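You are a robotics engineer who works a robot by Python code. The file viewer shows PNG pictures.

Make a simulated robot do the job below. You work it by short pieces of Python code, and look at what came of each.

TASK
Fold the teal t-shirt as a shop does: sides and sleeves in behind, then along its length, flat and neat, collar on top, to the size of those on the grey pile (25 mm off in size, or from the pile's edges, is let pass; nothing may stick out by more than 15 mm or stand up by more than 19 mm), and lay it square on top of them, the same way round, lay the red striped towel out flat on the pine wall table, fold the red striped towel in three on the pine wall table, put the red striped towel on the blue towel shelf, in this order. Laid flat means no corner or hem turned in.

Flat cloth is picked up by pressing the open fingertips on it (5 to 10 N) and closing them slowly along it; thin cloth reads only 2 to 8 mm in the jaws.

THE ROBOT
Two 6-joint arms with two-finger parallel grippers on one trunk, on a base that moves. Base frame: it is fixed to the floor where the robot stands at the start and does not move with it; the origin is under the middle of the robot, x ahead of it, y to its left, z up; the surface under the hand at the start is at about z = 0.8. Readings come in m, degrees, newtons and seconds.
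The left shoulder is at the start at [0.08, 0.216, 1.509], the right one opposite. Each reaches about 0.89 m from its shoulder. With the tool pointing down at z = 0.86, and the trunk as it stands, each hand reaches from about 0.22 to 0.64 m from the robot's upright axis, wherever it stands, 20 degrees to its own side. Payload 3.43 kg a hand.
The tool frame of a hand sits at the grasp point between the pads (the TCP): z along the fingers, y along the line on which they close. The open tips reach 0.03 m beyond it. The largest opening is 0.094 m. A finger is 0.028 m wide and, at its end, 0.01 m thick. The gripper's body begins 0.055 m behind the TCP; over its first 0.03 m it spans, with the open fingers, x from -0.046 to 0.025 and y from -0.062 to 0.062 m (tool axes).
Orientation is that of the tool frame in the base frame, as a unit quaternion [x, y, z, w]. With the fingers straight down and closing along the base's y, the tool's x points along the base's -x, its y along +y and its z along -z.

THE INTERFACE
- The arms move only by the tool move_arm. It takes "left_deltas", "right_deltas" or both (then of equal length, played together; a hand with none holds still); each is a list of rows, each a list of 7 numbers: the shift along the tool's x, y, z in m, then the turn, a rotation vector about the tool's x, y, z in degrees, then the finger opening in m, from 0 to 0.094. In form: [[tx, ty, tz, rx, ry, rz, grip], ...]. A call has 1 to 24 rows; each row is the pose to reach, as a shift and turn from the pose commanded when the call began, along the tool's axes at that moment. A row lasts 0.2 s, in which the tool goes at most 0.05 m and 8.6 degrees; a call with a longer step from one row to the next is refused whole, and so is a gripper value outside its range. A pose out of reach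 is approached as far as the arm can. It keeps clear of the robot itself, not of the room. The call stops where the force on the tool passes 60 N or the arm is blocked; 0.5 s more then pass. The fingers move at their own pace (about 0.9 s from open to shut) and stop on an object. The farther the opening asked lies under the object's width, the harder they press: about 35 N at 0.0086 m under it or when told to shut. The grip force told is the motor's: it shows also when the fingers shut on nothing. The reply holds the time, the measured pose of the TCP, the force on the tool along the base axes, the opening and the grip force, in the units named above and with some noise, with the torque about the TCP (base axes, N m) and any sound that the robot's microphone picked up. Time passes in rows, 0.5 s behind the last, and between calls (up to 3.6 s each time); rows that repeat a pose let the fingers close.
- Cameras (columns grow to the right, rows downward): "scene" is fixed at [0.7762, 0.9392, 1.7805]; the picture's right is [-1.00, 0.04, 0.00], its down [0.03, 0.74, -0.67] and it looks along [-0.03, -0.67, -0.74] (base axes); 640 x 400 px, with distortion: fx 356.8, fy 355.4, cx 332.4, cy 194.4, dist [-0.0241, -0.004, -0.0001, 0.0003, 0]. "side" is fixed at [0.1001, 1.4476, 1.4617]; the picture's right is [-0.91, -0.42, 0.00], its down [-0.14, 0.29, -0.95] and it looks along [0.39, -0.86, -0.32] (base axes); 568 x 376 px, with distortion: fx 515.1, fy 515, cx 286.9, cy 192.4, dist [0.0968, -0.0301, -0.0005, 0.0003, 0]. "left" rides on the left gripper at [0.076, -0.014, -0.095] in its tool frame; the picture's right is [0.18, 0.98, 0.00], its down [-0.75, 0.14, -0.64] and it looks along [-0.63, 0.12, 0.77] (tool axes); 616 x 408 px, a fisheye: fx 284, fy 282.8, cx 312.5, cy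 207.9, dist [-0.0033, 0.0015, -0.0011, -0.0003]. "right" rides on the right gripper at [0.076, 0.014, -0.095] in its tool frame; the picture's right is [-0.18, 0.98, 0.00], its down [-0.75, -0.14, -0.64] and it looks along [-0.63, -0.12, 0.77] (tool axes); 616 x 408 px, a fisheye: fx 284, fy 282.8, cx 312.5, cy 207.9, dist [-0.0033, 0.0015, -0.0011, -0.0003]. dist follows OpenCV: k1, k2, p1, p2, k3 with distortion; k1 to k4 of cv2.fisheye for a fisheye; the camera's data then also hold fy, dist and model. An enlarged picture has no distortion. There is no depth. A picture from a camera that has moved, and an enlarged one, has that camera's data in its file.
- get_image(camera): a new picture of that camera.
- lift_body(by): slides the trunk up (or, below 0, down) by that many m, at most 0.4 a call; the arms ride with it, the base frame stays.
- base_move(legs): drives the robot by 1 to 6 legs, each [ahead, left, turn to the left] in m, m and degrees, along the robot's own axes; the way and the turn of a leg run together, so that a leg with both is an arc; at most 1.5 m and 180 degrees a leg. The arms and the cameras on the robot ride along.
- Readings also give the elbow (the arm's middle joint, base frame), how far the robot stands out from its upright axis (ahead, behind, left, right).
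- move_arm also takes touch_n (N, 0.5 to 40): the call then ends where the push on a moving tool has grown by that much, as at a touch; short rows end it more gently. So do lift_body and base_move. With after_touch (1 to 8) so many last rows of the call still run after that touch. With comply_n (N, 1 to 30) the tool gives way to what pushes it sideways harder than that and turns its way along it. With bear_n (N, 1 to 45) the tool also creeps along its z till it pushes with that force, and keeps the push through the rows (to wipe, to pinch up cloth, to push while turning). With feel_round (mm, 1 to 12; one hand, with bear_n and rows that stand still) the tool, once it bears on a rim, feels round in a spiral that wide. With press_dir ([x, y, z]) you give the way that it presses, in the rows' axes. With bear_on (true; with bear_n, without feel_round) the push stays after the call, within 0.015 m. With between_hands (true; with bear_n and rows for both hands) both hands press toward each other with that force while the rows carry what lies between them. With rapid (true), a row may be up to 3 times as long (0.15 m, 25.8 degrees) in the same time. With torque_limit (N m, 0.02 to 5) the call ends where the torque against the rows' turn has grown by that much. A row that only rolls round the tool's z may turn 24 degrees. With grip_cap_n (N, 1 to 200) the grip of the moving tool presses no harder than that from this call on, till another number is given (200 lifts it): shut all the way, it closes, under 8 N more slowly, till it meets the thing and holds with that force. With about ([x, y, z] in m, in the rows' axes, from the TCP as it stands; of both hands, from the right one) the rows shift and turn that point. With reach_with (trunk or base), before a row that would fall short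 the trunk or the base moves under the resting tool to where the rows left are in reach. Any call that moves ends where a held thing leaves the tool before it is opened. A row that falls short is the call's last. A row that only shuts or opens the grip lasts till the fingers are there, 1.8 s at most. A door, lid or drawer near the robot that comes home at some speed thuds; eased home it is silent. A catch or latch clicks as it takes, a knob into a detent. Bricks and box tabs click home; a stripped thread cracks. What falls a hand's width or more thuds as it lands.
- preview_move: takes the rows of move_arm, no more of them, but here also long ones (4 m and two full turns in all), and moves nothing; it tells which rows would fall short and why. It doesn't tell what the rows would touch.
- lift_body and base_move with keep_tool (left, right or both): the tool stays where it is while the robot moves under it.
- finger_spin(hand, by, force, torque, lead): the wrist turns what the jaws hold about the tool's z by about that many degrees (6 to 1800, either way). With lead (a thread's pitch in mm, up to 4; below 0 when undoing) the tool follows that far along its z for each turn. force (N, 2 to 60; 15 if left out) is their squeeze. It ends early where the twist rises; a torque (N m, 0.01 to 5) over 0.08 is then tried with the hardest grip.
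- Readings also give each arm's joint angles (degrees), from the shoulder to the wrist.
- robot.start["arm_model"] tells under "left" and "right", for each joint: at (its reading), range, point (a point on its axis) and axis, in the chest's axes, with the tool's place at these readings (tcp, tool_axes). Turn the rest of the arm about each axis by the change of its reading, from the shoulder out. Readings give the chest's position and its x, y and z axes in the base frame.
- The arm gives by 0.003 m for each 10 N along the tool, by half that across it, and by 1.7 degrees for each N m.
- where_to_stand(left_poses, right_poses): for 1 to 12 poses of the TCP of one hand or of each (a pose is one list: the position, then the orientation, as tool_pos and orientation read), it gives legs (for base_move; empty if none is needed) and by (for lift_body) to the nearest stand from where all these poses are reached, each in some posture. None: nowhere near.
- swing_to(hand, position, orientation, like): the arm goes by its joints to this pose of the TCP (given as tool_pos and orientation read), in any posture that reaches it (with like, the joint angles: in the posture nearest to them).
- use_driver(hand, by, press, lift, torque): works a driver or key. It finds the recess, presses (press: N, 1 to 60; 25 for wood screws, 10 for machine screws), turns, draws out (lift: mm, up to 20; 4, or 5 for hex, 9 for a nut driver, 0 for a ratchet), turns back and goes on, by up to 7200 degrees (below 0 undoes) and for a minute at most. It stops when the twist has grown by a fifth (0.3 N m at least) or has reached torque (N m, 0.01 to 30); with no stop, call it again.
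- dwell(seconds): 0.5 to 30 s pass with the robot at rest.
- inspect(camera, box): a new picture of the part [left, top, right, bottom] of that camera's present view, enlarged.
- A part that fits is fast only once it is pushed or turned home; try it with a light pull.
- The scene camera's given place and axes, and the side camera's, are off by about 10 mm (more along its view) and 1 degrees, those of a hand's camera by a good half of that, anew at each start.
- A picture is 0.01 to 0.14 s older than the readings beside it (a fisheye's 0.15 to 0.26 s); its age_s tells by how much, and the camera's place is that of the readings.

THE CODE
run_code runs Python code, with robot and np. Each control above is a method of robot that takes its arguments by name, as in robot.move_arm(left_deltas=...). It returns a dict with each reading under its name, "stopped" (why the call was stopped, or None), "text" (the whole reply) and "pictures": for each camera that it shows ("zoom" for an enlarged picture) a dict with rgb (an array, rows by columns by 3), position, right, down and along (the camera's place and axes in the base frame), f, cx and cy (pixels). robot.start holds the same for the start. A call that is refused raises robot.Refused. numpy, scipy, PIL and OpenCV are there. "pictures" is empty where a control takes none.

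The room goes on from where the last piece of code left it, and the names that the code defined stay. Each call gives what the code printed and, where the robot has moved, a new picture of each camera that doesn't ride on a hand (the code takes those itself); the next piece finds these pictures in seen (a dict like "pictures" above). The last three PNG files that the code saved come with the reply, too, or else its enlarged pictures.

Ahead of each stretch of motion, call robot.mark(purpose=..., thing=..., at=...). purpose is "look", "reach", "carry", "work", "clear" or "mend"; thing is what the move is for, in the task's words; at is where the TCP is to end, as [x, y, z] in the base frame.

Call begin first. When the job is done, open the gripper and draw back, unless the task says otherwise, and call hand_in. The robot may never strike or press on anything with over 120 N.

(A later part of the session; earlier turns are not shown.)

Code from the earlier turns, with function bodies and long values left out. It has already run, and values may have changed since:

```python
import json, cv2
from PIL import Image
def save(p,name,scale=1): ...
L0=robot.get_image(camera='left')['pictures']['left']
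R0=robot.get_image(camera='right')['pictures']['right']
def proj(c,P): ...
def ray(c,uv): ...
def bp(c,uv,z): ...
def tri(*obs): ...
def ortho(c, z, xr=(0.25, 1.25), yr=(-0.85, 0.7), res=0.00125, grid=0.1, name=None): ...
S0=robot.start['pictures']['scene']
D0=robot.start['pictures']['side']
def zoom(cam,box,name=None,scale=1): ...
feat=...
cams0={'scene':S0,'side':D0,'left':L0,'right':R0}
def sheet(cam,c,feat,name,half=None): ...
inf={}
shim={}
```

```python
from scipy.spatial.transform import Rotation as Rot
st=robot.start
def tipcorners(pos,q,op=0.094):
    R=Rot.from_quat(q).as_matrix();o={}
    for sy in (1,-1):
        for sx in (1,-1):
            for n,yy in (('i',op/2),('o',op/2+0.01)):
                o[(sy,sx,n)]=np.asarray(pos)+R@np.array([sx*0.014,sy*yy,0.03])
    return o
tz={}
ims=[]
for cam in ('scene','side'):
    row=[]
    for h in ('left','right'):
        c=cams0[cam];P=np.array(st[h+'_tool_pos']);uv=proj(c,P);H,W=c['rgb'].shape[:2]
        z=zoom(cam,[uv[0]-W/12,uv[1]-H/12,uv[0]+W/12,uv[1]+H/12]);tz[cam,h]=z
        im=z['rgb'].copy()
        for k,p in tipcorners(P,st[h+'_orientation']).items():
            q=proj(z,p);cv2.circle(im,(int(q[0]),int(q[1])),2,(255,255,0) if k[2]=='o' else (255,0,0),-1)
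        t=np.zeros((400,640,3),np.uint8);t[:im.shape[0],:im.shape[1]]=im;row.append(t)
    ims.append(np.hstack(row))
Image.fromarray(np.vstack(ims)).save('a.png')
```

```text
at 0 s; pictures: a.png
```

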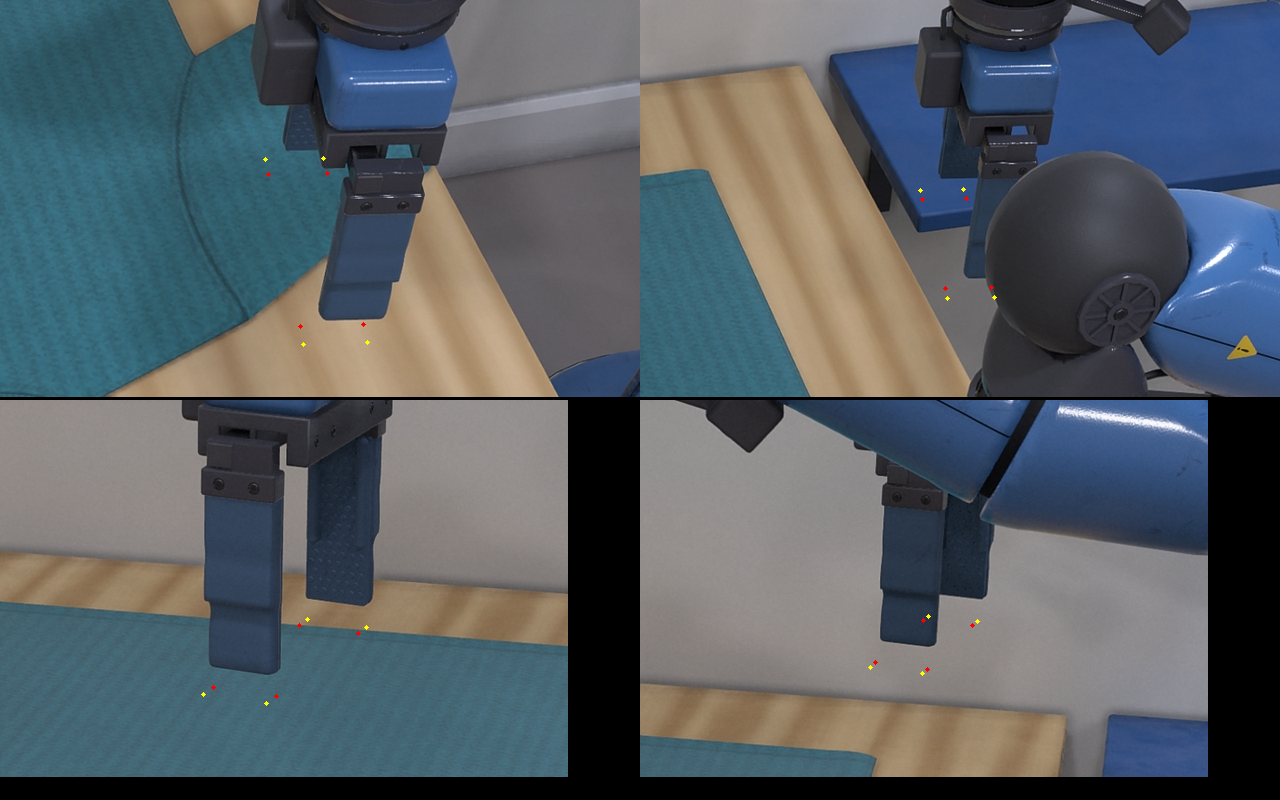

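```python
from scipy.optimize import least_squares
px={'scene':dict(hemF=(157,149),hemN=(464,146),colF=(763,148),colN=(1062,144),slF1=(155,455),slF2=(454,452),pitF=(752,450),pitN=(166,743),tabNR=(756,748),tabNL=(1063,742),shN=(161,1042)),
'side':dict(hemF=(134,127),hemN=(443,128),colF=(736,131),colN=(1043,130),slF1=(125,432),slF2=(420,425),pitF=(727,429),slN2=(1053,421),pitN=(146,731),slN1=(442,724),tabNR=(737,733),tabNL=(1046,765),shN=(140,1029)),
'left':dict(hemF=(162,58),colF=(478,184),colN=(771,194),slN2=(754,469),pitN=(1067,494),shN=(172,803)),
'right':dict(hemN=(476,160),colF=(786,138),colN=(1082,140),slN2=(1068,448),pitN=(208,730),tabNR=(463,856),shN=(784,741))}
def axes(c): return np.stack([c['right'],c['down'],c['along']],1)
def camray(c,uv): return axes(c).T@ray(c,uv)
OBS=[] # (cam, picture, ray in camera axes, feature name or fixed point, sigma)
for cam,d in px.items():
    for k,uv in d.items():
        z,a,b=inf[cam][k];OBS.append((cam,z,camray(z,(uv[0]+a,uv[1]+b)),k,0.0012 if cam in('scene','side') else 0.003))
TL=np.array(st['left_tool_pos']);TR=np.array(st['right_tool_pos'])
for cam,h,uv,P in [('scene','left',(352,319),TL+[0,0.054,-0.03]),('scene','left',(285,150),TL+[0.014,-0.047,-0.03]),
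 ('scene','right',(325,277),TR+[0.014,0.054,-0.03]),('scene','right',(300,178),TR+[0.014,-0.047,-0.03]),
 ('side','left',(244,271),TL+[0,0.054,-0.03]),('side','left',(339,202),TL+[0,-0.047,-0.03]),('side','right',(268,244),TR+[0,0.054,-0.03]),('side','right',(347,198),TR+[-0.014,-0.047,-0.03])]:
    z=tz[cam,h];OBS.append((cam,z,camray(z,uv),P,0.002))
CN=['scene','side','left','right']
def corr(c,cam,C=None):
    v=(C or CAL)[cam];A=axes(c);A2=A@Rot.from_rotvec(v[3:]).as_matrix()
    o=dict(c);o['position']=np.asarray(c['position'])+A@v[:3];o['right'],o['down'],o['along']=A2.T;return o
def solve(extra=None):
    names=sorted({o[3] for o in OBS if isinstance(o[3],str)})
    def unpack(x):
        C={c:x[6*i:6*i+6] for i,c in enumerate(CN)};zt=x[24]
        F={k:np.array([x[25+2*i],x[26+2*i],zt+(0 if k.startswith('tab') else 0.004)]) for i,k in enumerate(names)}
        return C,zt,F
    def res(x):
        C,zt,F=unpack(x);r=[]
        for cam,z,rc,k,s in OBS:
            c=corr(z,cam,C);P=F[k] if isinstance(k,str) else k
            d=axes(c).T@(P-c['position']);d/=np.linalg.norm(d);r+=list((d-rc)/s)
        for c in CN:
            s=1 if c in('scene','side') else 0.55
            r+=list(C[c][:3]/(np.array([0.007,0.007,0.012])*s))+list(C[c][3:]/(np.radians(0.7)*s))
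        if extra: r+=extra(C,zt,F)
        return np.array(r)
    x0=np.r_[np.zeros(24),0.8,np.array([feat[k][:2] for k in names]).ravel()]
    s=least_squares(res,x0);return unpack(s.x),s
(CAL,ZT,F),s=solve()
print(ZT,s.cost);
for c in CN: print(c,np.round(CAL[c][:3],4),np.round(np.degrees(CAL[c][3:]),2))
for k,v in F.items(): print(k,np.round(v,4))
print(np.round(np.linalg.norm(s.fun[:3*len(OBS)].reshape(-1,3),axis=1),1))
cov=np.linalg.inv(s.jac.T@s.jac);print(np.round(np.sqrt(np.diag(cov))[24:],4))
```

```text
0.7985429217904241 9.788303332481384
scene [-0.0001  0.0057 -0.0009] [-0.25 -0.46 -0.05]
side [-0.0009 -0.0005  0.0121] [-0.5  -0.09 -0.11]
left [ 0.0039 -0.0046 -0.002 ] [ 0.07  0.13 -0.03]
right [-0.0005  0.0018  0.006 ] [-0.13  0.22  0.62]
colF [0.8272 0.2418 0.8025]
colN [0.6757 0.2133 0.8025]
hemF [ 1.1253 -0.422   0.8025]
hemN [ 0.6354 -0.5103  0.8025]
pitF [ 1.0512 -0.012   0.8025]
pitN [ 0.5581 -0.1016  0.8025]
shN [0.5541 0.13   0.8025]
slF1 [1.1592 0.1258 0.8025]
slF2 [ 1.1029 -0.0245  0.8025]
slN1 [ 0.4091 -0.0148  0.8025]
slN2 [ 0.5164 -0.1303  0.8025]
tabNL [0.3135 0.5549 0.7985]
tabNR [ 0.5427 -0.6712  0.7985]
[0.3 0.4 0.1 0.3 0.2 0.7 0.2 0.3 0.3 0.2 0.2 0.1 0.3 0.1 0.6 0.4 1.2 0.4
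 1.1 0.6 0.  0.3 0.2 0.3 0.7 0.1 0.2 0.7 0.4 0.4 0.3 0.4 0.1 0.8 0.6 0.4
 0.4 0.7 0.8 0.  0.5 0.3 0.4 0.2 0.4]
[0.0022 0.0024 0.0026 0.0018 0.0023 0.0047 0.0068 0.0026 0.0056 0.004
 0.0045 0.0017 0.0029 0.0016 0.0023 0.0048 0.0043 0.0043 0.0048 0.0026
 0.006  0.0017 0.0031 0.0025 0.0032 0.0027 0.007 ]
at 0 s; pictures: none, as the robot has not moved
```

```python
TH=np.radians(10.5);U=np.array([np.cos(TH),np.sin(TH),0]);V=np.array([-np.sin(TH),np.cos(TH),0]);Zv=np.array([0,0,1.])
RT=np.stack([U,V,Zv],1)
def W(p): return np.asarray(p,float)@RT.T     # table axes -> base
def T(p): return np.asarray(p,float)@RT       # base -> table axes
for k,v in F.items(): print(k,np.round(T(v),4))
def zc_(cam,box): return corr(zoom(cam,box),cam)
def omap(cs,z,ur,vr,res=0.001,grid=0.05,name=None,marks=()):
    if isinstance(cs,dict): cs=[cs]
    us=np.arange(ur[1],ur[0],-res);vs=np.arange(vr[1],vr[0],-res)
    A,B=np.meshgrid(us,vs,indexing='ij');P=W(np.stack([A,B,np.full_like(A,z)],-1))
    im=np.zeros(A.shape+(3,),np.uint8)
    for c in cs:
        uv=proj(c,P).astype(np.float32);h,w=c['rgb'].shape[:2]
        ok=(uv[...,0]>1)&(uv[...,0]<w-2)&(uv[...,1]>1)&(uv[...,1]<h-2)
        t=cv2.remap(c['rgb'],uv[...,0],uv[...,1],cv2.INTER_CUBIC);im[ok]=t[ok]
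    raw=im.copy()
    if grid:
        ov=im.copy()
        gu=np.arange(np.ceil(ur[0]/grid)*grid,ur[1],grid);gv=np.arange(np.ceil(vr[0]/grid)*grid,vr[1],grid)
        for x in gu: i=int(round((ur[1]-x)/res));cv2.line(ov,(0,i),(im.shape[1],i),(255,255,0),1)
        for y in gv: j=int(round((vr[1]-y)/res));cv2.line(ov,(j,0),(j,im.shape[0]),(255,255,0),1)
        im=cv2.addWeighted(ov,0.25,im,0.75,0)
        for x in gu: i=int(round((ur[1]-x)/res));cv2.putText(im,'%.2f'%x,(2,i-2),0,0.38,(255,255,255),1)
        for y in gv: j=int(round((vr[1]-y)/res));cv2.putText(im,'%.2f'%y,(j+2,12),0,0.38,(255,255,255),1)
    for m in marks: cv2.drawMarker(im,(int(round((vr[1]-m[1])/res)),int(round((ur[1]-m[0])/res))),(255,0,255),0,9,1)
    if name: Image.fromarray(im).save(name)
    return raw
def tiles(cam,z,ur,vr,n=(2,2)):
    base=corr(cams0[cam],cam);H,Wd=base['rgb'].shape[:2];out=[]
    ue=np.linspace(*ur,n[0]+1);ve=np.linspace(*vr,n[1]+1)
    for i in range(n[0]):
        for j in range(n[1]):
            q=proj(base,W([[a,b,z] for a in ue[i:i+2] for b in ve[j:j+2]]))
            b=[max(0,q[:,0].min()-4),max(0,q[:,1].min()-4),min(Wd,q[:,0].max()+4),min(H,q[:,1].max()+4)]
            if b[2]-b[0]>8 and b[3]-b[1]>8: out.append(zc_(cam,b))
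    return out
def top(z,ur,vr,name='a.png',res=0.001,cam='scene',n=(2,2),marks=(),grid=0.05):
    cs=tiles(cam,z,ur,vr,n);return omap(cs,z,ur,vr,res,grid,name,marks)
m0=top(0.802,(0.35,1.2),(-0.8,0.52),n=(3,4))
pa=zc_('scene',[325,210,505,335]);pb=zc_('side',[200,230,400,370])
# pile corners (pixels of the 1.5x pictures seen before)
for k,a,b in [('collarR',(111,246),(160,137)),('collarL',(177,460),(90,252)),('shR',(143,150),(236,85)),('shL',(272,536),(104,291)),('botR',(582,62),(714,133)),('botL',(762,408),(676,362))]:
    P,e=tri((pa,np.array(a)/1.5),(pb,np.array(b)/1.5));print(k,np.round(T(P),4),e)
```

```text
colF [0.8575 0.087  0.8025]
colN [0.7032 0.0866 0.8025]
hemF [ 1.0295 -0.62    0.8025]
hemN [ 0.5317 -0.6175  0.8025]
pitF [ 1.0314 -0.2034  0.8025]
pitN [ 0.5302 -0.2016  0.8025]
shN [0.5685 0.0269 0.8025]
slF1 [ 1.1627 -0.0875  0.8025]
slF2 [ 1.08   -0.2251  0.8025]
slN1 [ 0.3995 -0.0891  0.8025]
slN2 [ 0.484  -0.2222  0.8025]
tabNL [0.4093 0.4885 0.7985]
tabNR [ 0.4113 -0.7589  0.7985]
collarR [0.8039 0.2296 0.8207] [0.0005, 0.0005]
collarL [0.7963 0.3786 0.8195] [0.0016, 0.0016]
shR [0.7692 0.1716 0.8358] [0.0013, 0.0013]
shL [0.7594 0.4433 0.8381] [0.0008, 0.0008]
botR [0.4508 0.1666 0.837 ] [0.0, 0.0]
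botL [0.4465 0.4285 0.8321] [0.0017, 0.0017]
at 0 s; pictures: a.png
```

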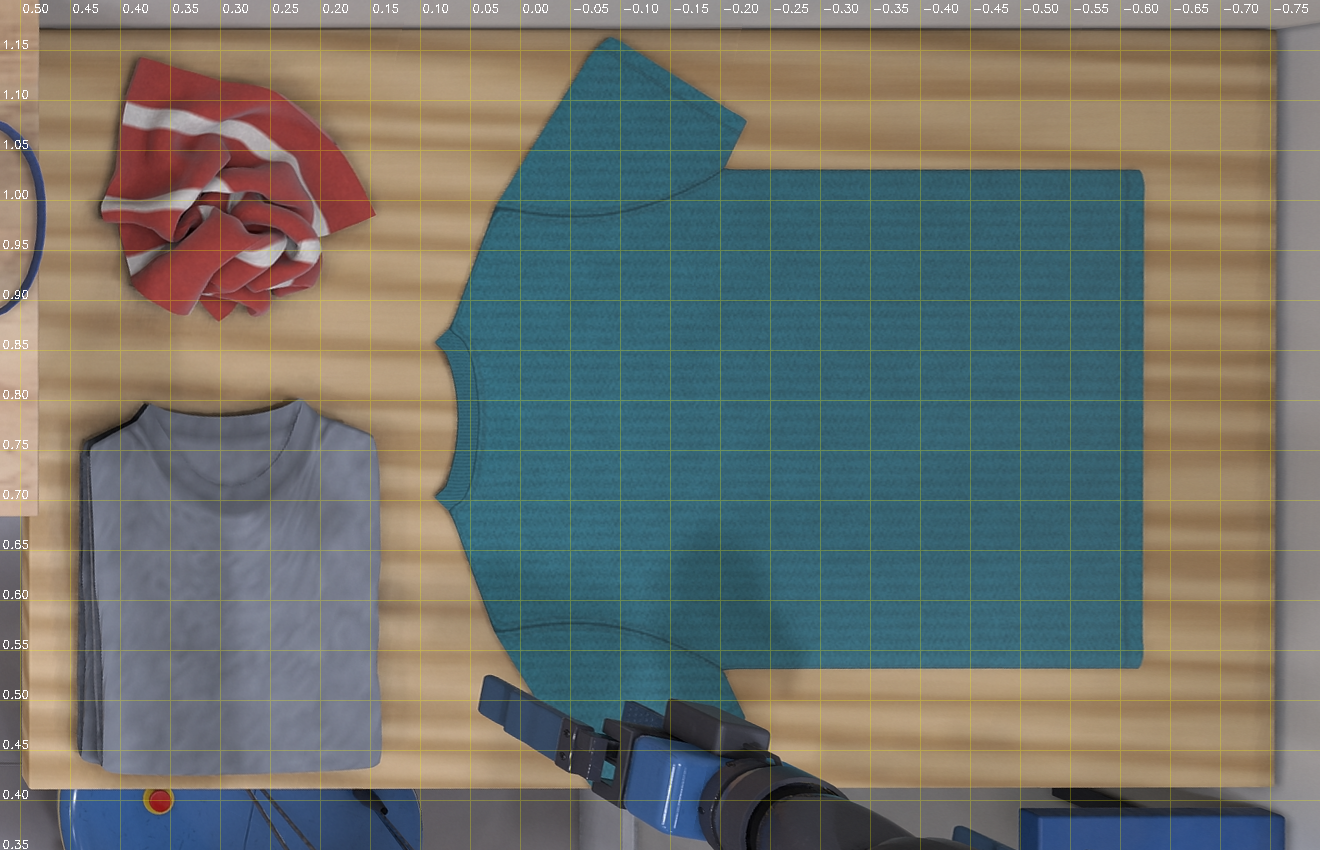

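```python
sa=zc_('scene',[430,0,640,320]);sb=zc_('side',[400,0,568,376])
def drawaxis(c):
    im=c['rgb'].copy()
    for z in np.arange(0.2,1.7,0.1):
        q=proj(c,[0,0,z]);cv2.circle(im,(int(q[0]),int(q[1])),2,(255,255,0),-1)
    return im
save(drawaxis(sa),'a.png',2);save(drawaxis(sb),'b.png',2)
print(sa['rgb'].shape,sb['rgb'].shape)
```

```text
(397, 640, 3) (377, 568, 3)
at 0 s; pictures: a.png, b.png
```

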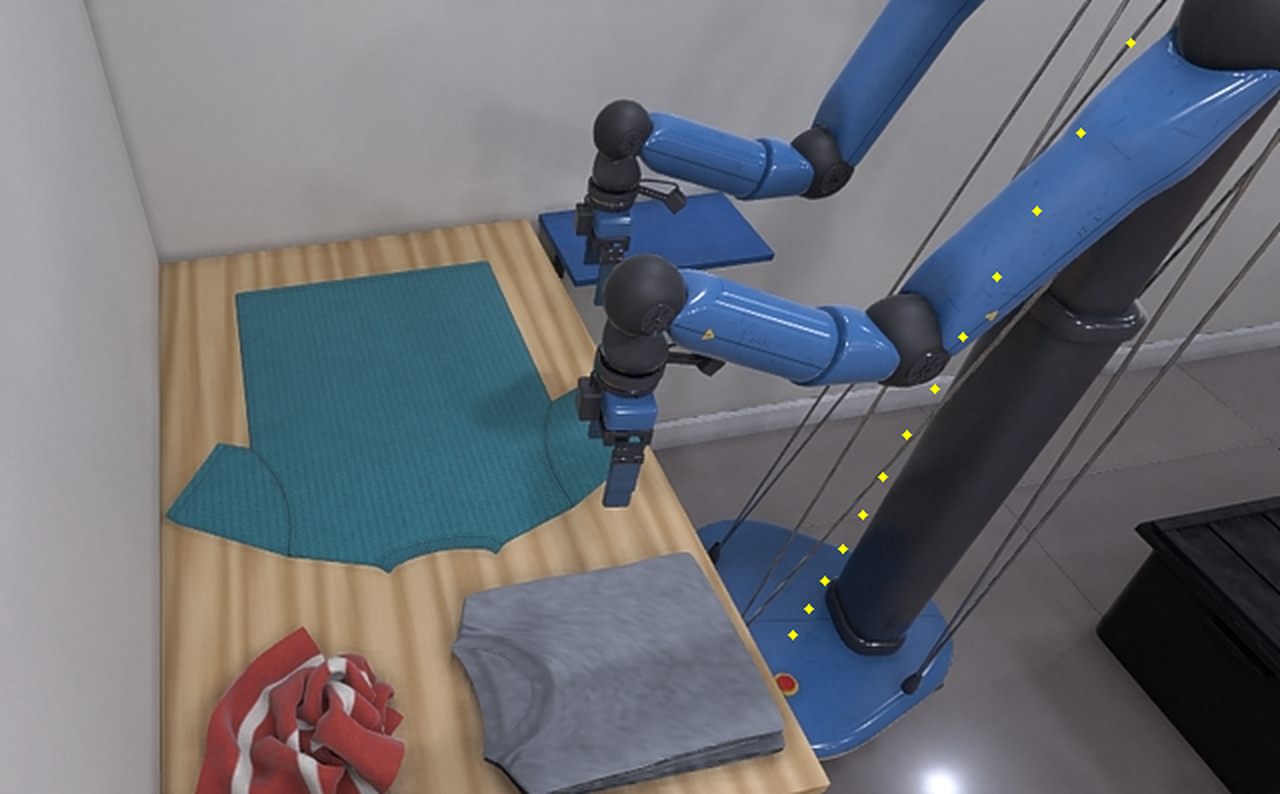

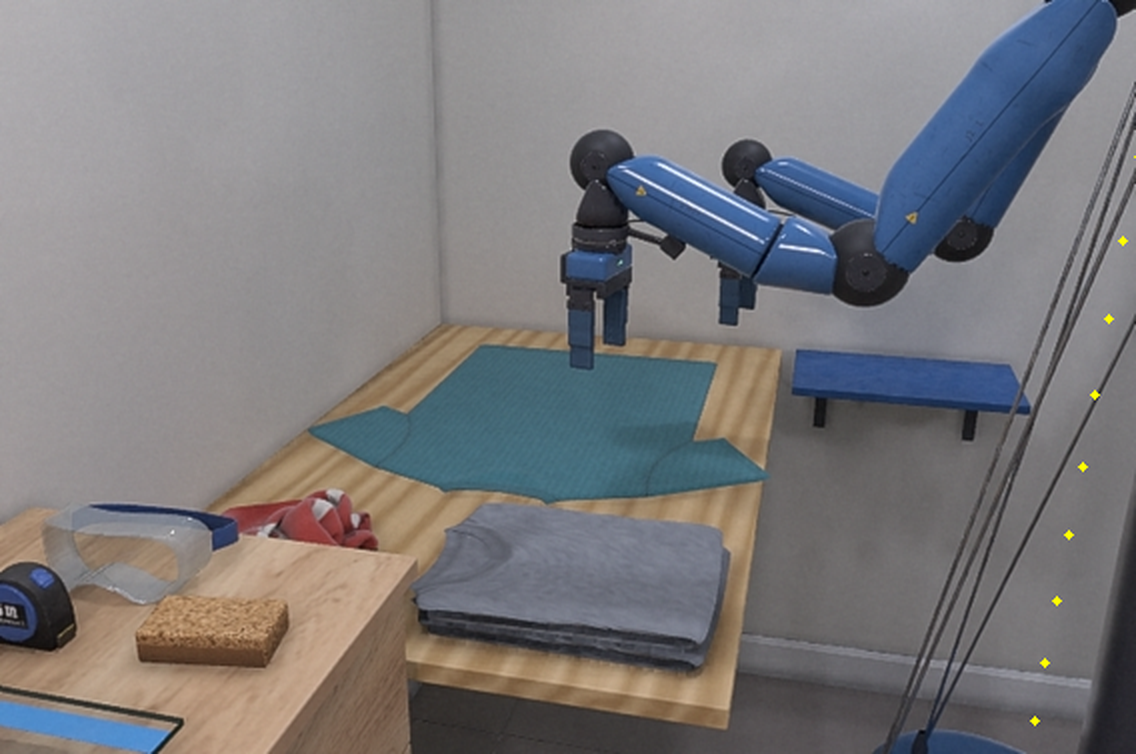

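```python
def plane(c,a,b):
    n=np.cross(ray(c,np.array(a)/2),ray(c,np.array(b)/2));n/=np.linalg.norm(n);return n,n@c['position']
SL={'A1':((716,548),(1090,0)),'A2':((716,548),(1128,0)),'B1':((745,612),(885,390)),'B2':((750,622),(905,440))}
DL={'a1':((928,735),(1136,315)),'a2':((928,735),(1100,245)),'b1':((888,745),(1136,85)),'b2':((888,750),(1136,150))}
for k,l in SL.items():
    for j,m in DL.items():
        if k[0].lower()!=j[0]: continue
        n1,d1=plane(sa,*l);n2,d2=plane(sb,*m)
        print(k,j,[np.round(np.linalg.solve(np.array([n1,n2,Zv]),[d1,d2,z]),3).tolist() for z in (0.25,0.78,1.4)])
zs1=zc_('scene',[365,65,485,120]);zs2=zc_('side',[380,150,560,260]);save(zs1,'a.png',1.5)
for k,a,b in [('backL',(540,214),(796,350)),('frontL',(573,280),(793,386)),('backR',(723,194),(1010,365)),('frontR',(773,255),(1030,405))]:
    P,e=tri((sa,np.array(a)/2),(sb,np.array(b)/2));print(k,np.round(T(P),4),e)
AM=robot.start['arm_model']
def fk(h,q):
    m=AM[h];R=np.eye(3);t=np.zeros(3);pts=[]
    for i in range(7):
        a=np.array(m['axis'][i]);p=np.array(m['point'][i]);pts.append(R@p+t)
        if np.linalg.norm(a)<0.5: continue
        Ri=Rot.from_rotvec(a/np.linalg.norm(a)*np.radians(q[i]-m['at'][i])).as_matrix()
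        t=t+R@(p-Ri@p);R=R@Ri
    return R@np.array(m['tcp'])+t,R@np.array(m['tool_axes']).T,pts
p,R_,pts=fk('left',AM['left']['at']);print(p,R_,np.linalg.norm(pts[3]-pts[1]),np.linalg.norm(pts[5]-pts[3]),np.linalg.norm(p-pts[5]))
for e in (2,10,20,40): 
    q=list(AM['left']['at']);q[3]=e;_,_,pts=fk('left',q);print(e,np.linalg.norm(pts[5]-pts[1]))
```

```text
A1 a1 [[0.158, -0.162, 0.25], [0.021, -0.212, 0.78], [-0.141, -0.27, 1.4]]
A1 a2 [[0.151, -0.171, 0.25], [0.074, -0.146, 0.78], [-0.016, -0.116, 1.4]]
A2 a1 [[0.158, -0.165, 0.25], [0.026, -0.178, 0.78], [-0.129, -0.194, 1.4]]
A2 a2 [[0.151, -0.173, 0.25], [0.076, -0.12, 0.78], [-0.011, -0.059, 1.4]]
B1 b1 [[0.227, 0.113, 0.25], [0.128, 0.051, 0.78], [0.012, -0.023, 1.4]]
B1 b2 [[0.231, 0.117, 0.25], [0.115, 0.035, 0.78], [-0.019, -0.061, 1.4]]
B2 b1 [[0.227, 0.112, 0.25], [0.134, 0.127, 0.78], [0.024, 0.143, 1.4]]
B2 b2 [[0.231, 0.116, 0.25], [0.123, 0.116, 0.78], [-0.003, 0.117, 1.4]]
backL [ 0.3815 -0.7662  0.7977] [0.0022, 0.0022]
frontL [ 0.3823 -0.5328  0.7945] [0.0019, 0.0019]
backR [-0.0341 -0.7575  0.7991] [0.0012, 0.0012]
frontR [-0.0323 -0.5193  0.7992] [0.0023, 0.0023]
[ 0.567   0.2914 -0.4167] [[-1.e+00  0.e+00  2.e-04]
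 [ 0.e+00  1.e+00 -7.e-04]
 [-2.e-04 -7.e-04 -1.e+00]] 0.3642862747894847 0.3196416274517448 0.20500012195118325
2 0.6810756823853877
10 0.6837669473271824
20 0.6824664733010773
40 0.6644005836362402
at 0 s; pictures: a.png
```

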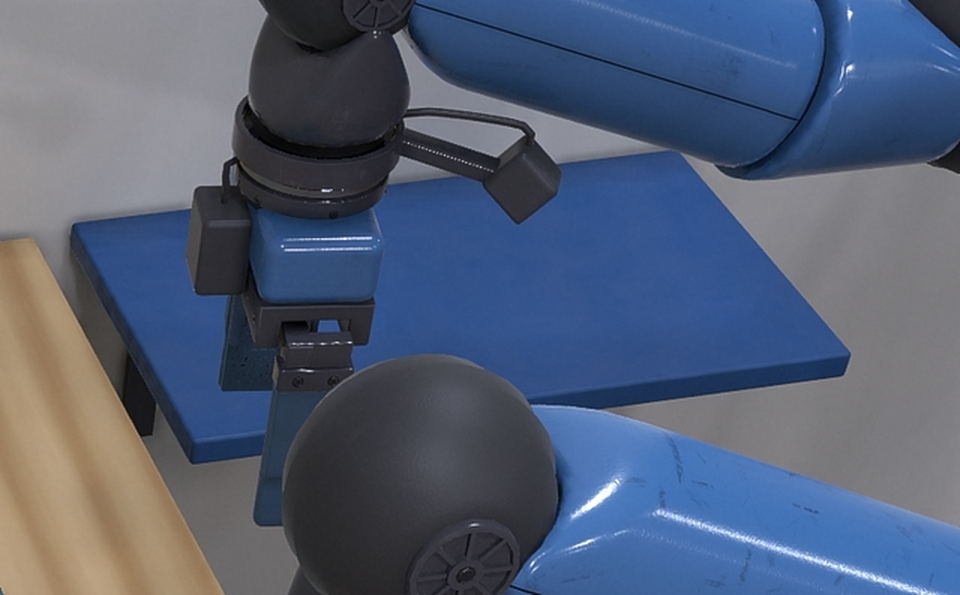

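```python
for z in (0.15,0.2,0.25):
    print(z,[np.round(bp(sa,np.array(p)/2,z),3).tolist() for p in [(714,553),(910,688),(865,620),(786,684),(835,757),(952,655),(725,520)]])
q1=zc_('scene',[430,190,560,320]);save(q1,'a.png',2)
q2=zc_('side',[420,250,568,376]);save(q2,'b.png',2)
q3=zc_('scene',[520,0,640,130]);save(q3,'c.png',2)
```

```text
0.15 [[0.094, -0.26, 0.15], [-0.228, 0.104, 0.15], [-0.195, -0.064, 0.15], [0.027, 0.086, 0.15], [-0.021, 0.248, 0.15], [-0.35, 0.03, 0.15], [0.042, -0.359, 0.15]]
0.2 [[0.115, -0.223, 0.2], [-0.198, 0.13, 0.2], [-0.165, -0.033, 0.2], [0.05, 0.112, 0.2], [0.003, 0.269, 0.2], [-0.315, 0.058, 0.2], [0.065, -0.319, 0.2]]
0.25 [[0.136, -0.186, 0.25], [-0.167, 0.156, 0.25], [-0.135, -0.002, 0.25], [0.073, 0.139, 0.25], [0.028, 0.29, 0.25], [-0.28, 0.086, 0.25], [0.087, -0.279, 0.25]]
at 0 s; pictures: a.png, b.png, c.png
```

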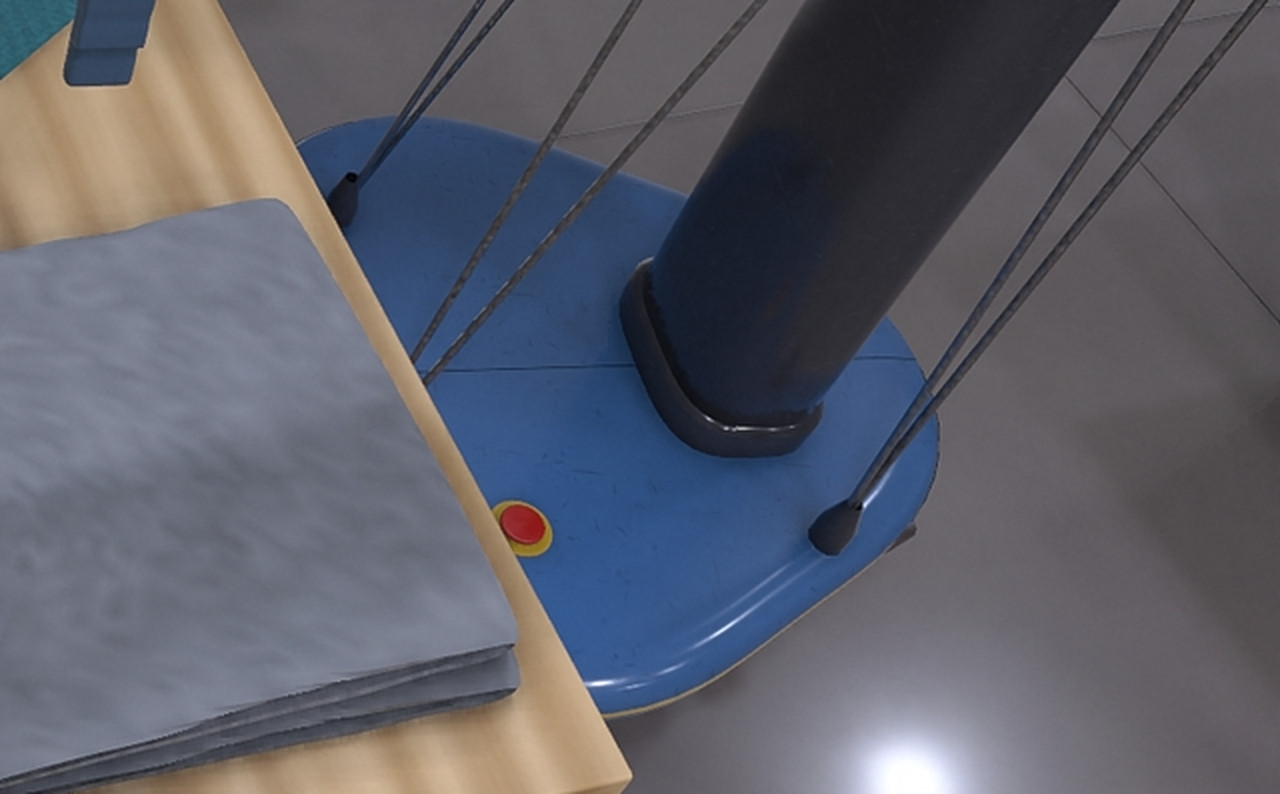

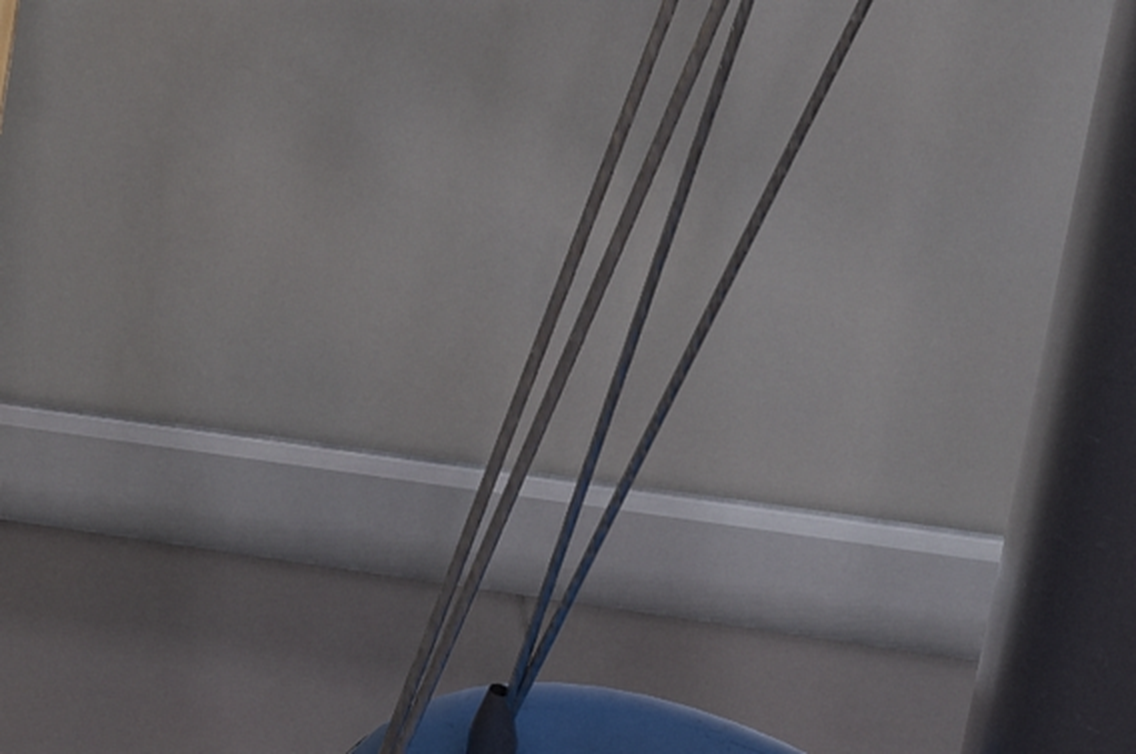

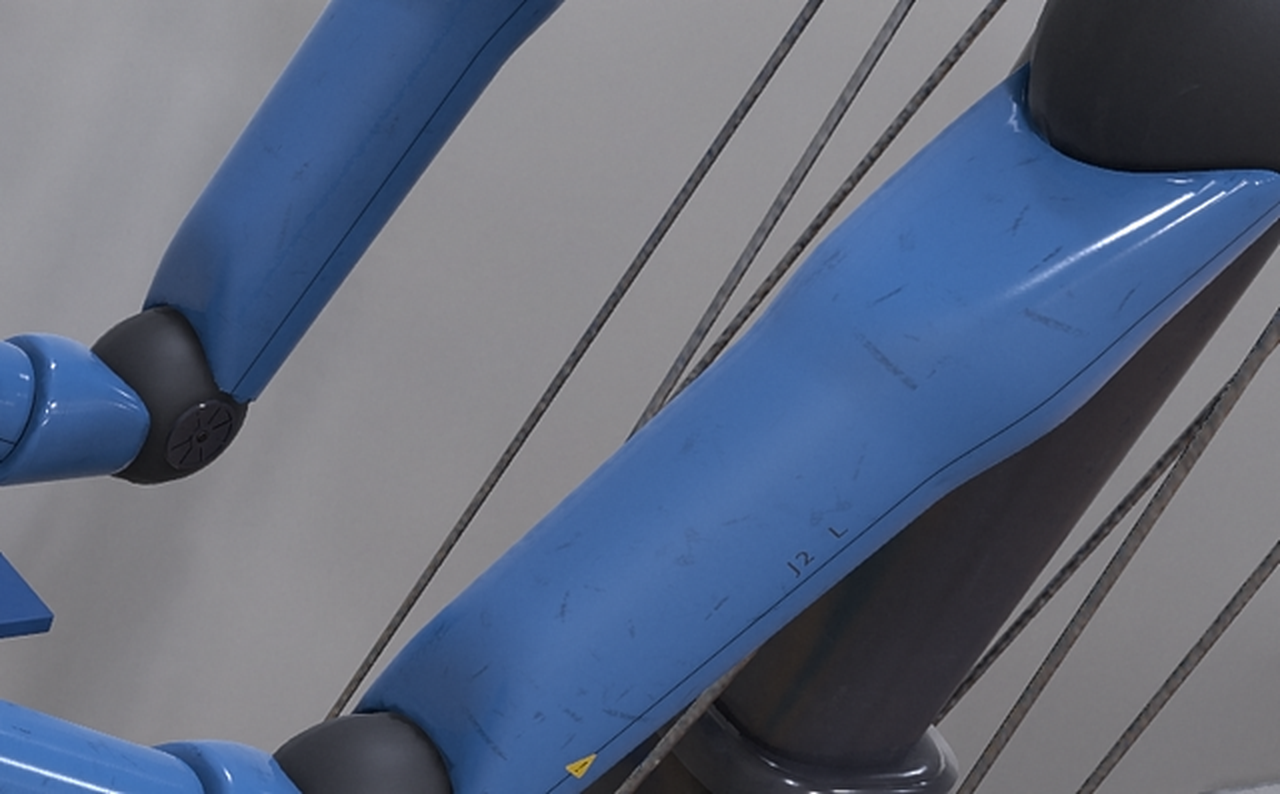

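```python
ZT=0.7985
R0=np.diag([-1.,1,-1])
def ori(yaw=0,pitch=0,roll=0):
    # table axes; pitch>0: fingers point forward (along the yawed heading); roll>0: fingers point to the left
    return RT@Rot.from_euler('z',yaw,degrees=True).as_matrix()@Rot.from_euler('y',-pitch,degrees=True).as_matrix()@Rot.from_euler('x',roll,degrees=True).as_matrix()@R0
def tcp_of(tip,R): return W(tip)-0.03*R[:,2]
S=dict(robot.start)
def upd(r):
    for k,v in r.items():
        if k not in('pictures',): S[k]=v
    return r
def pose(h): return np.array(S[h+'_tool_pos']),Rot.from_quat(S[h+'_orientation']).as_matrix()
def tip(h): p,R=pose(h);return T(p+0.03*R[:,2])
def stand():
    x,y,hd=S['robot x, y, heading'];p=T([x,y,0]);return np.array([p[0],p[1],hd-np.degrees(TH)])
def rep(r=None):
    if r is not None and r.get('stopped'): print('STOPPED',r['stopped'])
    for h in('left','right'):
        p,R=pose(h);z=T(R[:,2])
        print(h,'tip',np.round(tip(h),4),'z',np.round(z,2),'open',S[h+'_opening'],'gf',S[h+'_finger_force'],'F',S[h+'_force'],'q',S[h+'_joint angles'])
    print('stand',np.round(stand(),3),'chest z',S['chest position'][2],'t',S['clock'])
IDX=[0,1,3,4,5,6]
def ik(h,tipp,R,stn,cz,q0=None):
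    a=np.radians(stn[2])+TH;Rb=Rot.from_euler('z',a).as_matrix();o=W([stn[0],stn[1],cz])
    p=Rb.T@(tcp_of(tipp,R)-o);Rt=Rb.T@R
    rg=np.array(AM[h]['range'])[IDX];q0=np.array(q0 if q0 is not None else [0,30,0,70,0,-90,0],float)
    def full(x): q=np.zeros(7);q[IDX]=x;return q
    def res(x):
        pp,RR,_=fk(h,full(x));return np.r_[(pp-p)*1000,Rot.from_matrix(Rt.T@RR).as_rotvec()*200]
    lo=rg[:,0].copy();lo[2]=14
    s=least_squares(res,np.clip(q0[IDX],lo+.1,rg[:,1]-.1),bounds=(lo,rg[:,1]),max_nfev=60)
    q=full(s.x);pts=[T(Rb@x+o) for x in fk(h,q)[2]]
    return q,np.linalg.norm(s.fun),pts
def chk(h,tipp,R,stn,cz):
    q,e,pts=ik(h,tipp,R,stn,cz);print(h,np.round(tipp,3),'err %.1f'%e,np.round(q[IDX]).astype(int),'elbow',np.round(pts[3],2))
for stn,cz in (((0.03,-0.27,0),1.42),((0.05,-0.27,-5),1.36)):
    print(stn,cz)
    chk('left',(0.437,-0.105,0.8),ori(),stn,cz);chk('right',(0.547,-0.585,0.8),ori(),stn,cz)
    chk('left',(0.247,-0.105,0.82),ori(),stn,cz);chk('right',(0.357,-0.565,0.82),ori(),stn,cz)
    chk('left',(0.45,-0.105,0.99),ori(),stn,cz);chk('right',(0.45,-0.565,0.89),ori(),stn,cz)
    chk('left',(0.635,-0.105,0.82),ori(0,-35),stn,cz);chk('right',(0.525,-0.565,0.82),ori(0,-35),stn,cz)
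for stn,cz in (((0.2,-0.27,-5),1.36),((0.21,-0.27,-10),1.30)):
    print(stn,cz)
    chk('left',(0.635,-0.105,0.82),ori(0,-40),stn,cz);chk('right',(0.525,-0.565,0.82),ori(0,-40),stn,cz)
    chk('left',(0.935,-0.105,0.8),ori(0,0),stn,cz);chk('left',(0.935,-0.105,0.8),ori(0,10),stn,cz);chk('right',(0.825,-0.585,0.8),ori(0,0),stn,cz)
```

```text
(0.03, -0.27, 0) 1.42
left [ 0.437 -0.105  0.8  ] err 0.0 [ -9  -4  97   0 -93   9] elbow [ 0.12 -0.06  1.06]
right [ 0.547 -0.585  0.8  ] err 0.0 [ 13  15  73   0 -88 -13] elbow [ 0.24 -0.51  1.08]
left [ 0.247 -0.105  0.82 ] err 0.0 [-20 -34 123   0 -89  20] elbow [-0.05  0.    1.1 ]
right [ 0.357 -0.565  0.82 ] err 0.0 [ 18 -15 111   0 -96 -18] elbow [ 0.05 -0.47  1.06]
left [ 0.45  -0.105  0.99 ] err 36.4 [  -8   -1  125    0 -115    8] elbow [ 0.14 -0.06  1.06]
right [ 0.45  -0.565  0.89 ] err 0.0 [  13    0  109    0 -109  -13] elbow [ 0.15 -0.49  1.06]
left [ 0.635 -0.105  0.82 ] err 65.5 [ -4  52  14   2 -87   4] elbow [ 0.42 -0.08  1.22]
right [ 0.525 -0.565  0.82 ] err 3.8 [  8  47  14  -5 -95  -7] elbow [ 0.4  -0.53  1.2 ]
(0.05, -0.27, -5) 1.36
left [ 0.437 -0.105  0.8  ] err 0.0 [  -3  -10  113    0 -104    8] elbow [ 0.12 -0.06  1.  ]
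right [ 0.547 -0.585  0.8  ] err 0.0 [   7   15   85    0 -100  -12] elbow [ 0.23 -0.52  1.02]
left [ 0.247 -0.105  0.82 ] err 0.0 [-18 -41 136   0 -95  23] elbow [-0.05  0.02  1.06]
right [ 0.357 -0.565  0.82 ] err 0.0 [  12  -15  121    0 -106  -17] elbow [ 0.06 -0.48  1.  ]
left [ 0.45  -0.105  0.99 ] err 68.8 [  -3   -9  140    0 -115    8] elbow [ 0.13 -0.06  1.  ]
right [ 0.45  -0.565  0.89 ] err 14.5 [   7    0  118    0 -115  -12] elbow [ 0.15 -0.5   1.  ]
left [ 0.635 -0.105  0.82 ] err 20.8 [  1  54  14   2 -99   4] elbow [ 0.46 -0.08  1.18]
right [ 0.525 -0.565  0.82 ] err 6.8 [   3   38   42   -5 -115   -8] elbow [ 0.36 -0.53  1.1 ]
(0.2, -0.27, -5) 1.36
left [ 0.635 -0.105  0.82 ] err 51.0 [   0   40   28    4 -115    5] elbow [ 0.56 -0.09  1.11]
right [ 0.525 -0.565  0.82 ] err 79.1 [   5    4   87   -9 -115  -14] elbow [ 0.32 -0.5   1.  ]
left [ 0.935 -0.105  0.8  ] err 24.3 [  1  56  14   0 -65   4] elbow [ 0.62 -0.08  1.19]
left [ 0.935 -0.105  0.8  ] err 0.0 [  1  51  21  -1 -62   4] elbow [ 0.6  -0.08  1.16]
right [ 0.825 -0.585  0.8  ] err 0.0 [  4  40  44   0 -84  -9] elbow [ 0.52 -0.53  1.11]
(0.21, -0.27, -10) 1.3
left [ 0.635 -0.105  0.82 ] err 117.1 [   6    7   93    5 -115    7] elbow [ 0.41 -0.08  0.95]
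right [ 0.525 -0.565  0.82 ] err 117.6 [  -1    0  103  -10 -115  -15] elbow [ 0.29 -0.5   0.94]
left [ 0.935 -0.105  0.8  ] err 0.0 [  7  48  39   0 -88   3] elbow [ 0.62 -0.09  1.09]
left [ 0.935 -0.105  0.8  ] err 0.0 [  7  37  59  -1 -86   3] elbow [ 0.58 -0.09  1.03]
right [ 0.825 -0.585  0.8  ] err 0.0 [ -1  40  55   0 -95  -9] elbow [ 0.51 -0.54  1.05]
at 0 s; pictures: none, as the robot has not moved
```

```python
from scipy.interpolate import PchipInterpolator
from scipy.spatial.transform import Slerp
def leg_to(u,v,hd):
    s=stand();a=np.radians(s[2]);d=np.array([u-s[0],v-s[1]])
    d=np.array([[np.cos(a),np.sin(a)],[-np.sin(a),np.cos(a)]])@d;t=np.radians(hd-s[2])
    if abs(t)>1e-3: d=np.linalg.solve(np.array([[np.sin(t),-(1-np.cos(t))],[1-np.cos(t),np.sin(t)]])/t,d)
    return [float(d[0]),float(d[1]),float(np.degrees(t))]
def base_to(u,v,hd,**k):
    r=upd(robot.base_move(legs=[leg_to(u,v,hd)],**k));rep(r);return r
GR={'left':0.094,'right':0.094}
def rows_of(h,poses):
    p0,Rc=pose(h);out=[]
    for tp,R,g in poses:
        out.append([*map(float,Rc.T@(tcp_of(tp,R)-p0)),*map(float,Rot.from_matrix(Rc.T@R).as_rotvec(degrees=True)),float(np.clip(g,0,0.094))])
    return out
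def path(h,wps,n,ease=True,ts=None):
    # wps: (tip,R,grip); smooth through them in n rows
    P=np.array([tip(h)]+[w[0] for w in wps],float);Rs=Rot.from_matrix([pose(h)[1]]+[w[1] for w in wps]);G=[GR[h]]+[w[2] for w in wps]
    if ts is None:
        d=np.maximum(np.linalg.norm(np.diff(P,axis=0),axis=1),(Rs[:-1].inv()*Rs[1:]).magnitude()*0.3)+1e-3;ts=np.r_[0,np.cumsum(d)]/d.sum()
    else: ts=np.r_[0,ts]
    s=np.arange(1,n+1)/n
    if ease: s=0.5*s+0.5*(3*s**2-2*s**3)
    s=np.clip(s,0,ts[-1]);pp=PchipInterpolator(ts,P)(s);rr=Slerp(ts,Rs)(s).as_matrix();gg=np.interp(s,ts,G)
    return list(zip(pp,rr,gg))
def play(L=None,R=None,preview=False,**k):
    a={}
    if L is not None: a['left_deltas']=rows_of('left',L)
    if R is not None: a['right_deltas']=rows_of('right',R)
    if preview:
        r=robot.preview_move(**a);print(r['text']);return r
    r=upd(robot.move_arm(**a,**k))
    if L is not None: GR['left']=L[-1][2]
    if R is not None: GR['right']=R[-1][2]
    rep(r);return r
def mark(purpose,thing,tp): robot.mark(purpose=purpose,thing=thing,at=[float(x) for x in W(tp)+[0,0,0.03]])
def hand(h,name=None,scale=1.5):
    c=corr(robot.get_image(camera=h)['pictures'][h],h)
    if name: save(c,name,scale)
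    return c
mark('reach','teal t-shirt',(0.437,-0.105,0.85))
base_to(0.0,-0.265,0)
r=upd(robot.lift_body(by=-0.06));rep(r)
Lp=path('left',[((0.437,-0.105,0.85),ori(),0.045)],10);Rp=path('right',[((0.548,-0.587,0.85),ori(),0.045)],10)
play(Lp,Rp,preview=True)
```

```text
left tip [0.5688 0.0322 1.0616] z [ 0.  0. -1.] open 0.0941 gf 0.1 F [0.0, 1.0, 1.2] q [8.8, 25.5, 0.0, 89.2, 0.0, -114.7, -8.8]
right tip [ 0.5082 -0.3932  1.0111] z [ 0.  0. -1.] open 0.0941 gf 0.2 F [-0.4, 1.5, 0.7] q [-10.9, 13.9, 0.0, 97.4, 0.0, -111.3, 10.9]
stand [ 0.006 -0.258  0.3  ] chest z 1.5084 t 2.5
left tip [0.569  0.0347 1.0017] z [ 0.  0. -1.] open 0.0941 gf 0.1 F [0.8, 1.3, 1.8] q [8.8, 25.6, 0.0, 89.2, 0.1, -114.8, -8.8]
right tip [ 0.5085 -0.3914  0.952 ] z [ 0.  0. -1.] open 0.0941 gf 0.1 F [-1.0, 0.5, 0.5] q [-10.8, 14.0, 0.0, 97.4, 0.0, -111.5, 10.8]
stand [ 0.006 -0.258  0.3  ] chest z 1.448 t 3.8
every row is in reach
at 4 s; pictures: scene, side
```

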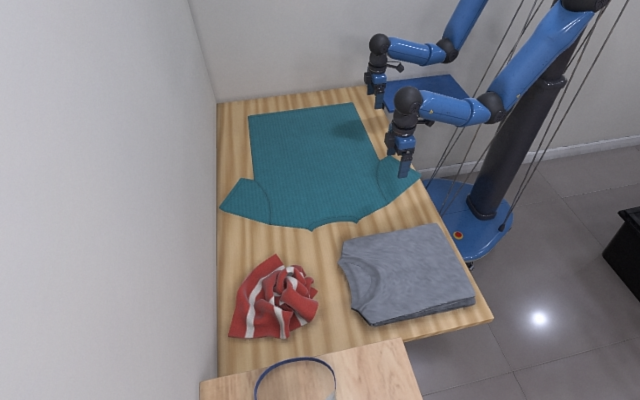

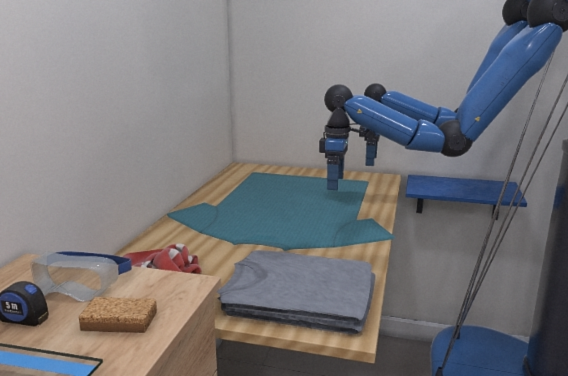

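```python
Lp=path('left',[((0.45,-0.095,0.88),ori(),0.05),((0.437,-0.105,0.83),ori(),0.045)],10);Rp=path('right',[((0.545,-0.572,0.87),ori(),0.05),((0.548,-0.587,0.83),ori(),0.045)],10)
play(Lp,Rp)
def over(c,pts,col=(255,0,255)):
    im=c['rgb'].copy()
    for p in pts:
        q=proj(c,W(p));cv2.drawMarker(im,(int(round(q[0])),int(round(q[1]))),col,0,7,1)
    return im
def foot(h,z=None,op=None):
    p,R=pose(h);op=S[h+'_opening'] if op is None else op;o=[]
    for sy in(1,-1):
        for sx in(1,-1):
            for yy in(op/2,op/2+0.01):
                q=T(p+R@np.array([sx*0.014,sy*yy,0.03]))
                if z is not None:q[2]=z
                o.append(q)
    return o
cl=hand('left');cr=hand('right')
a=omap(cl,0.802,(0.35,0.65),(-0.27,0.05),0.0005,0.05,'a.png',foot('left',0.802)+[T(F[k]) for k in F])
b=omap(cr,0.802,(0.45,0.75),(-0.75,-0.43),0.0005,0.05,'b.png',foot('right',0.802)+[T(F[k]) for k in F])
save(np.hstack([over(cl,foot('left')),over(cr,foot('right'))]),'c.png')
```

```text
left tip [ 0.436  -0.1052  0.8297] z [-0. -0. -1.] open 0.0454 gf 0.0 F [-0.1, 0.5, 3.4] q [-10.0, 0.7, 0.0, 92.1, 0.2, -92.9, 9.8]
right tip [ 0.5472 -0.5864  0.8294] z [-0.  0. -1.] open 0.0464 gf 0.1 F [-0.2, -0.8, -0.1] q [13.9, 20.8, 0.0, 65.5, 0.1, -86.4, -13.6]
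stand [ 0.006 -0.258  0.3  ] chest z 1.448 t 6.6
at 7 s; pictures: scene, side, a.png, b.png, c.png
```

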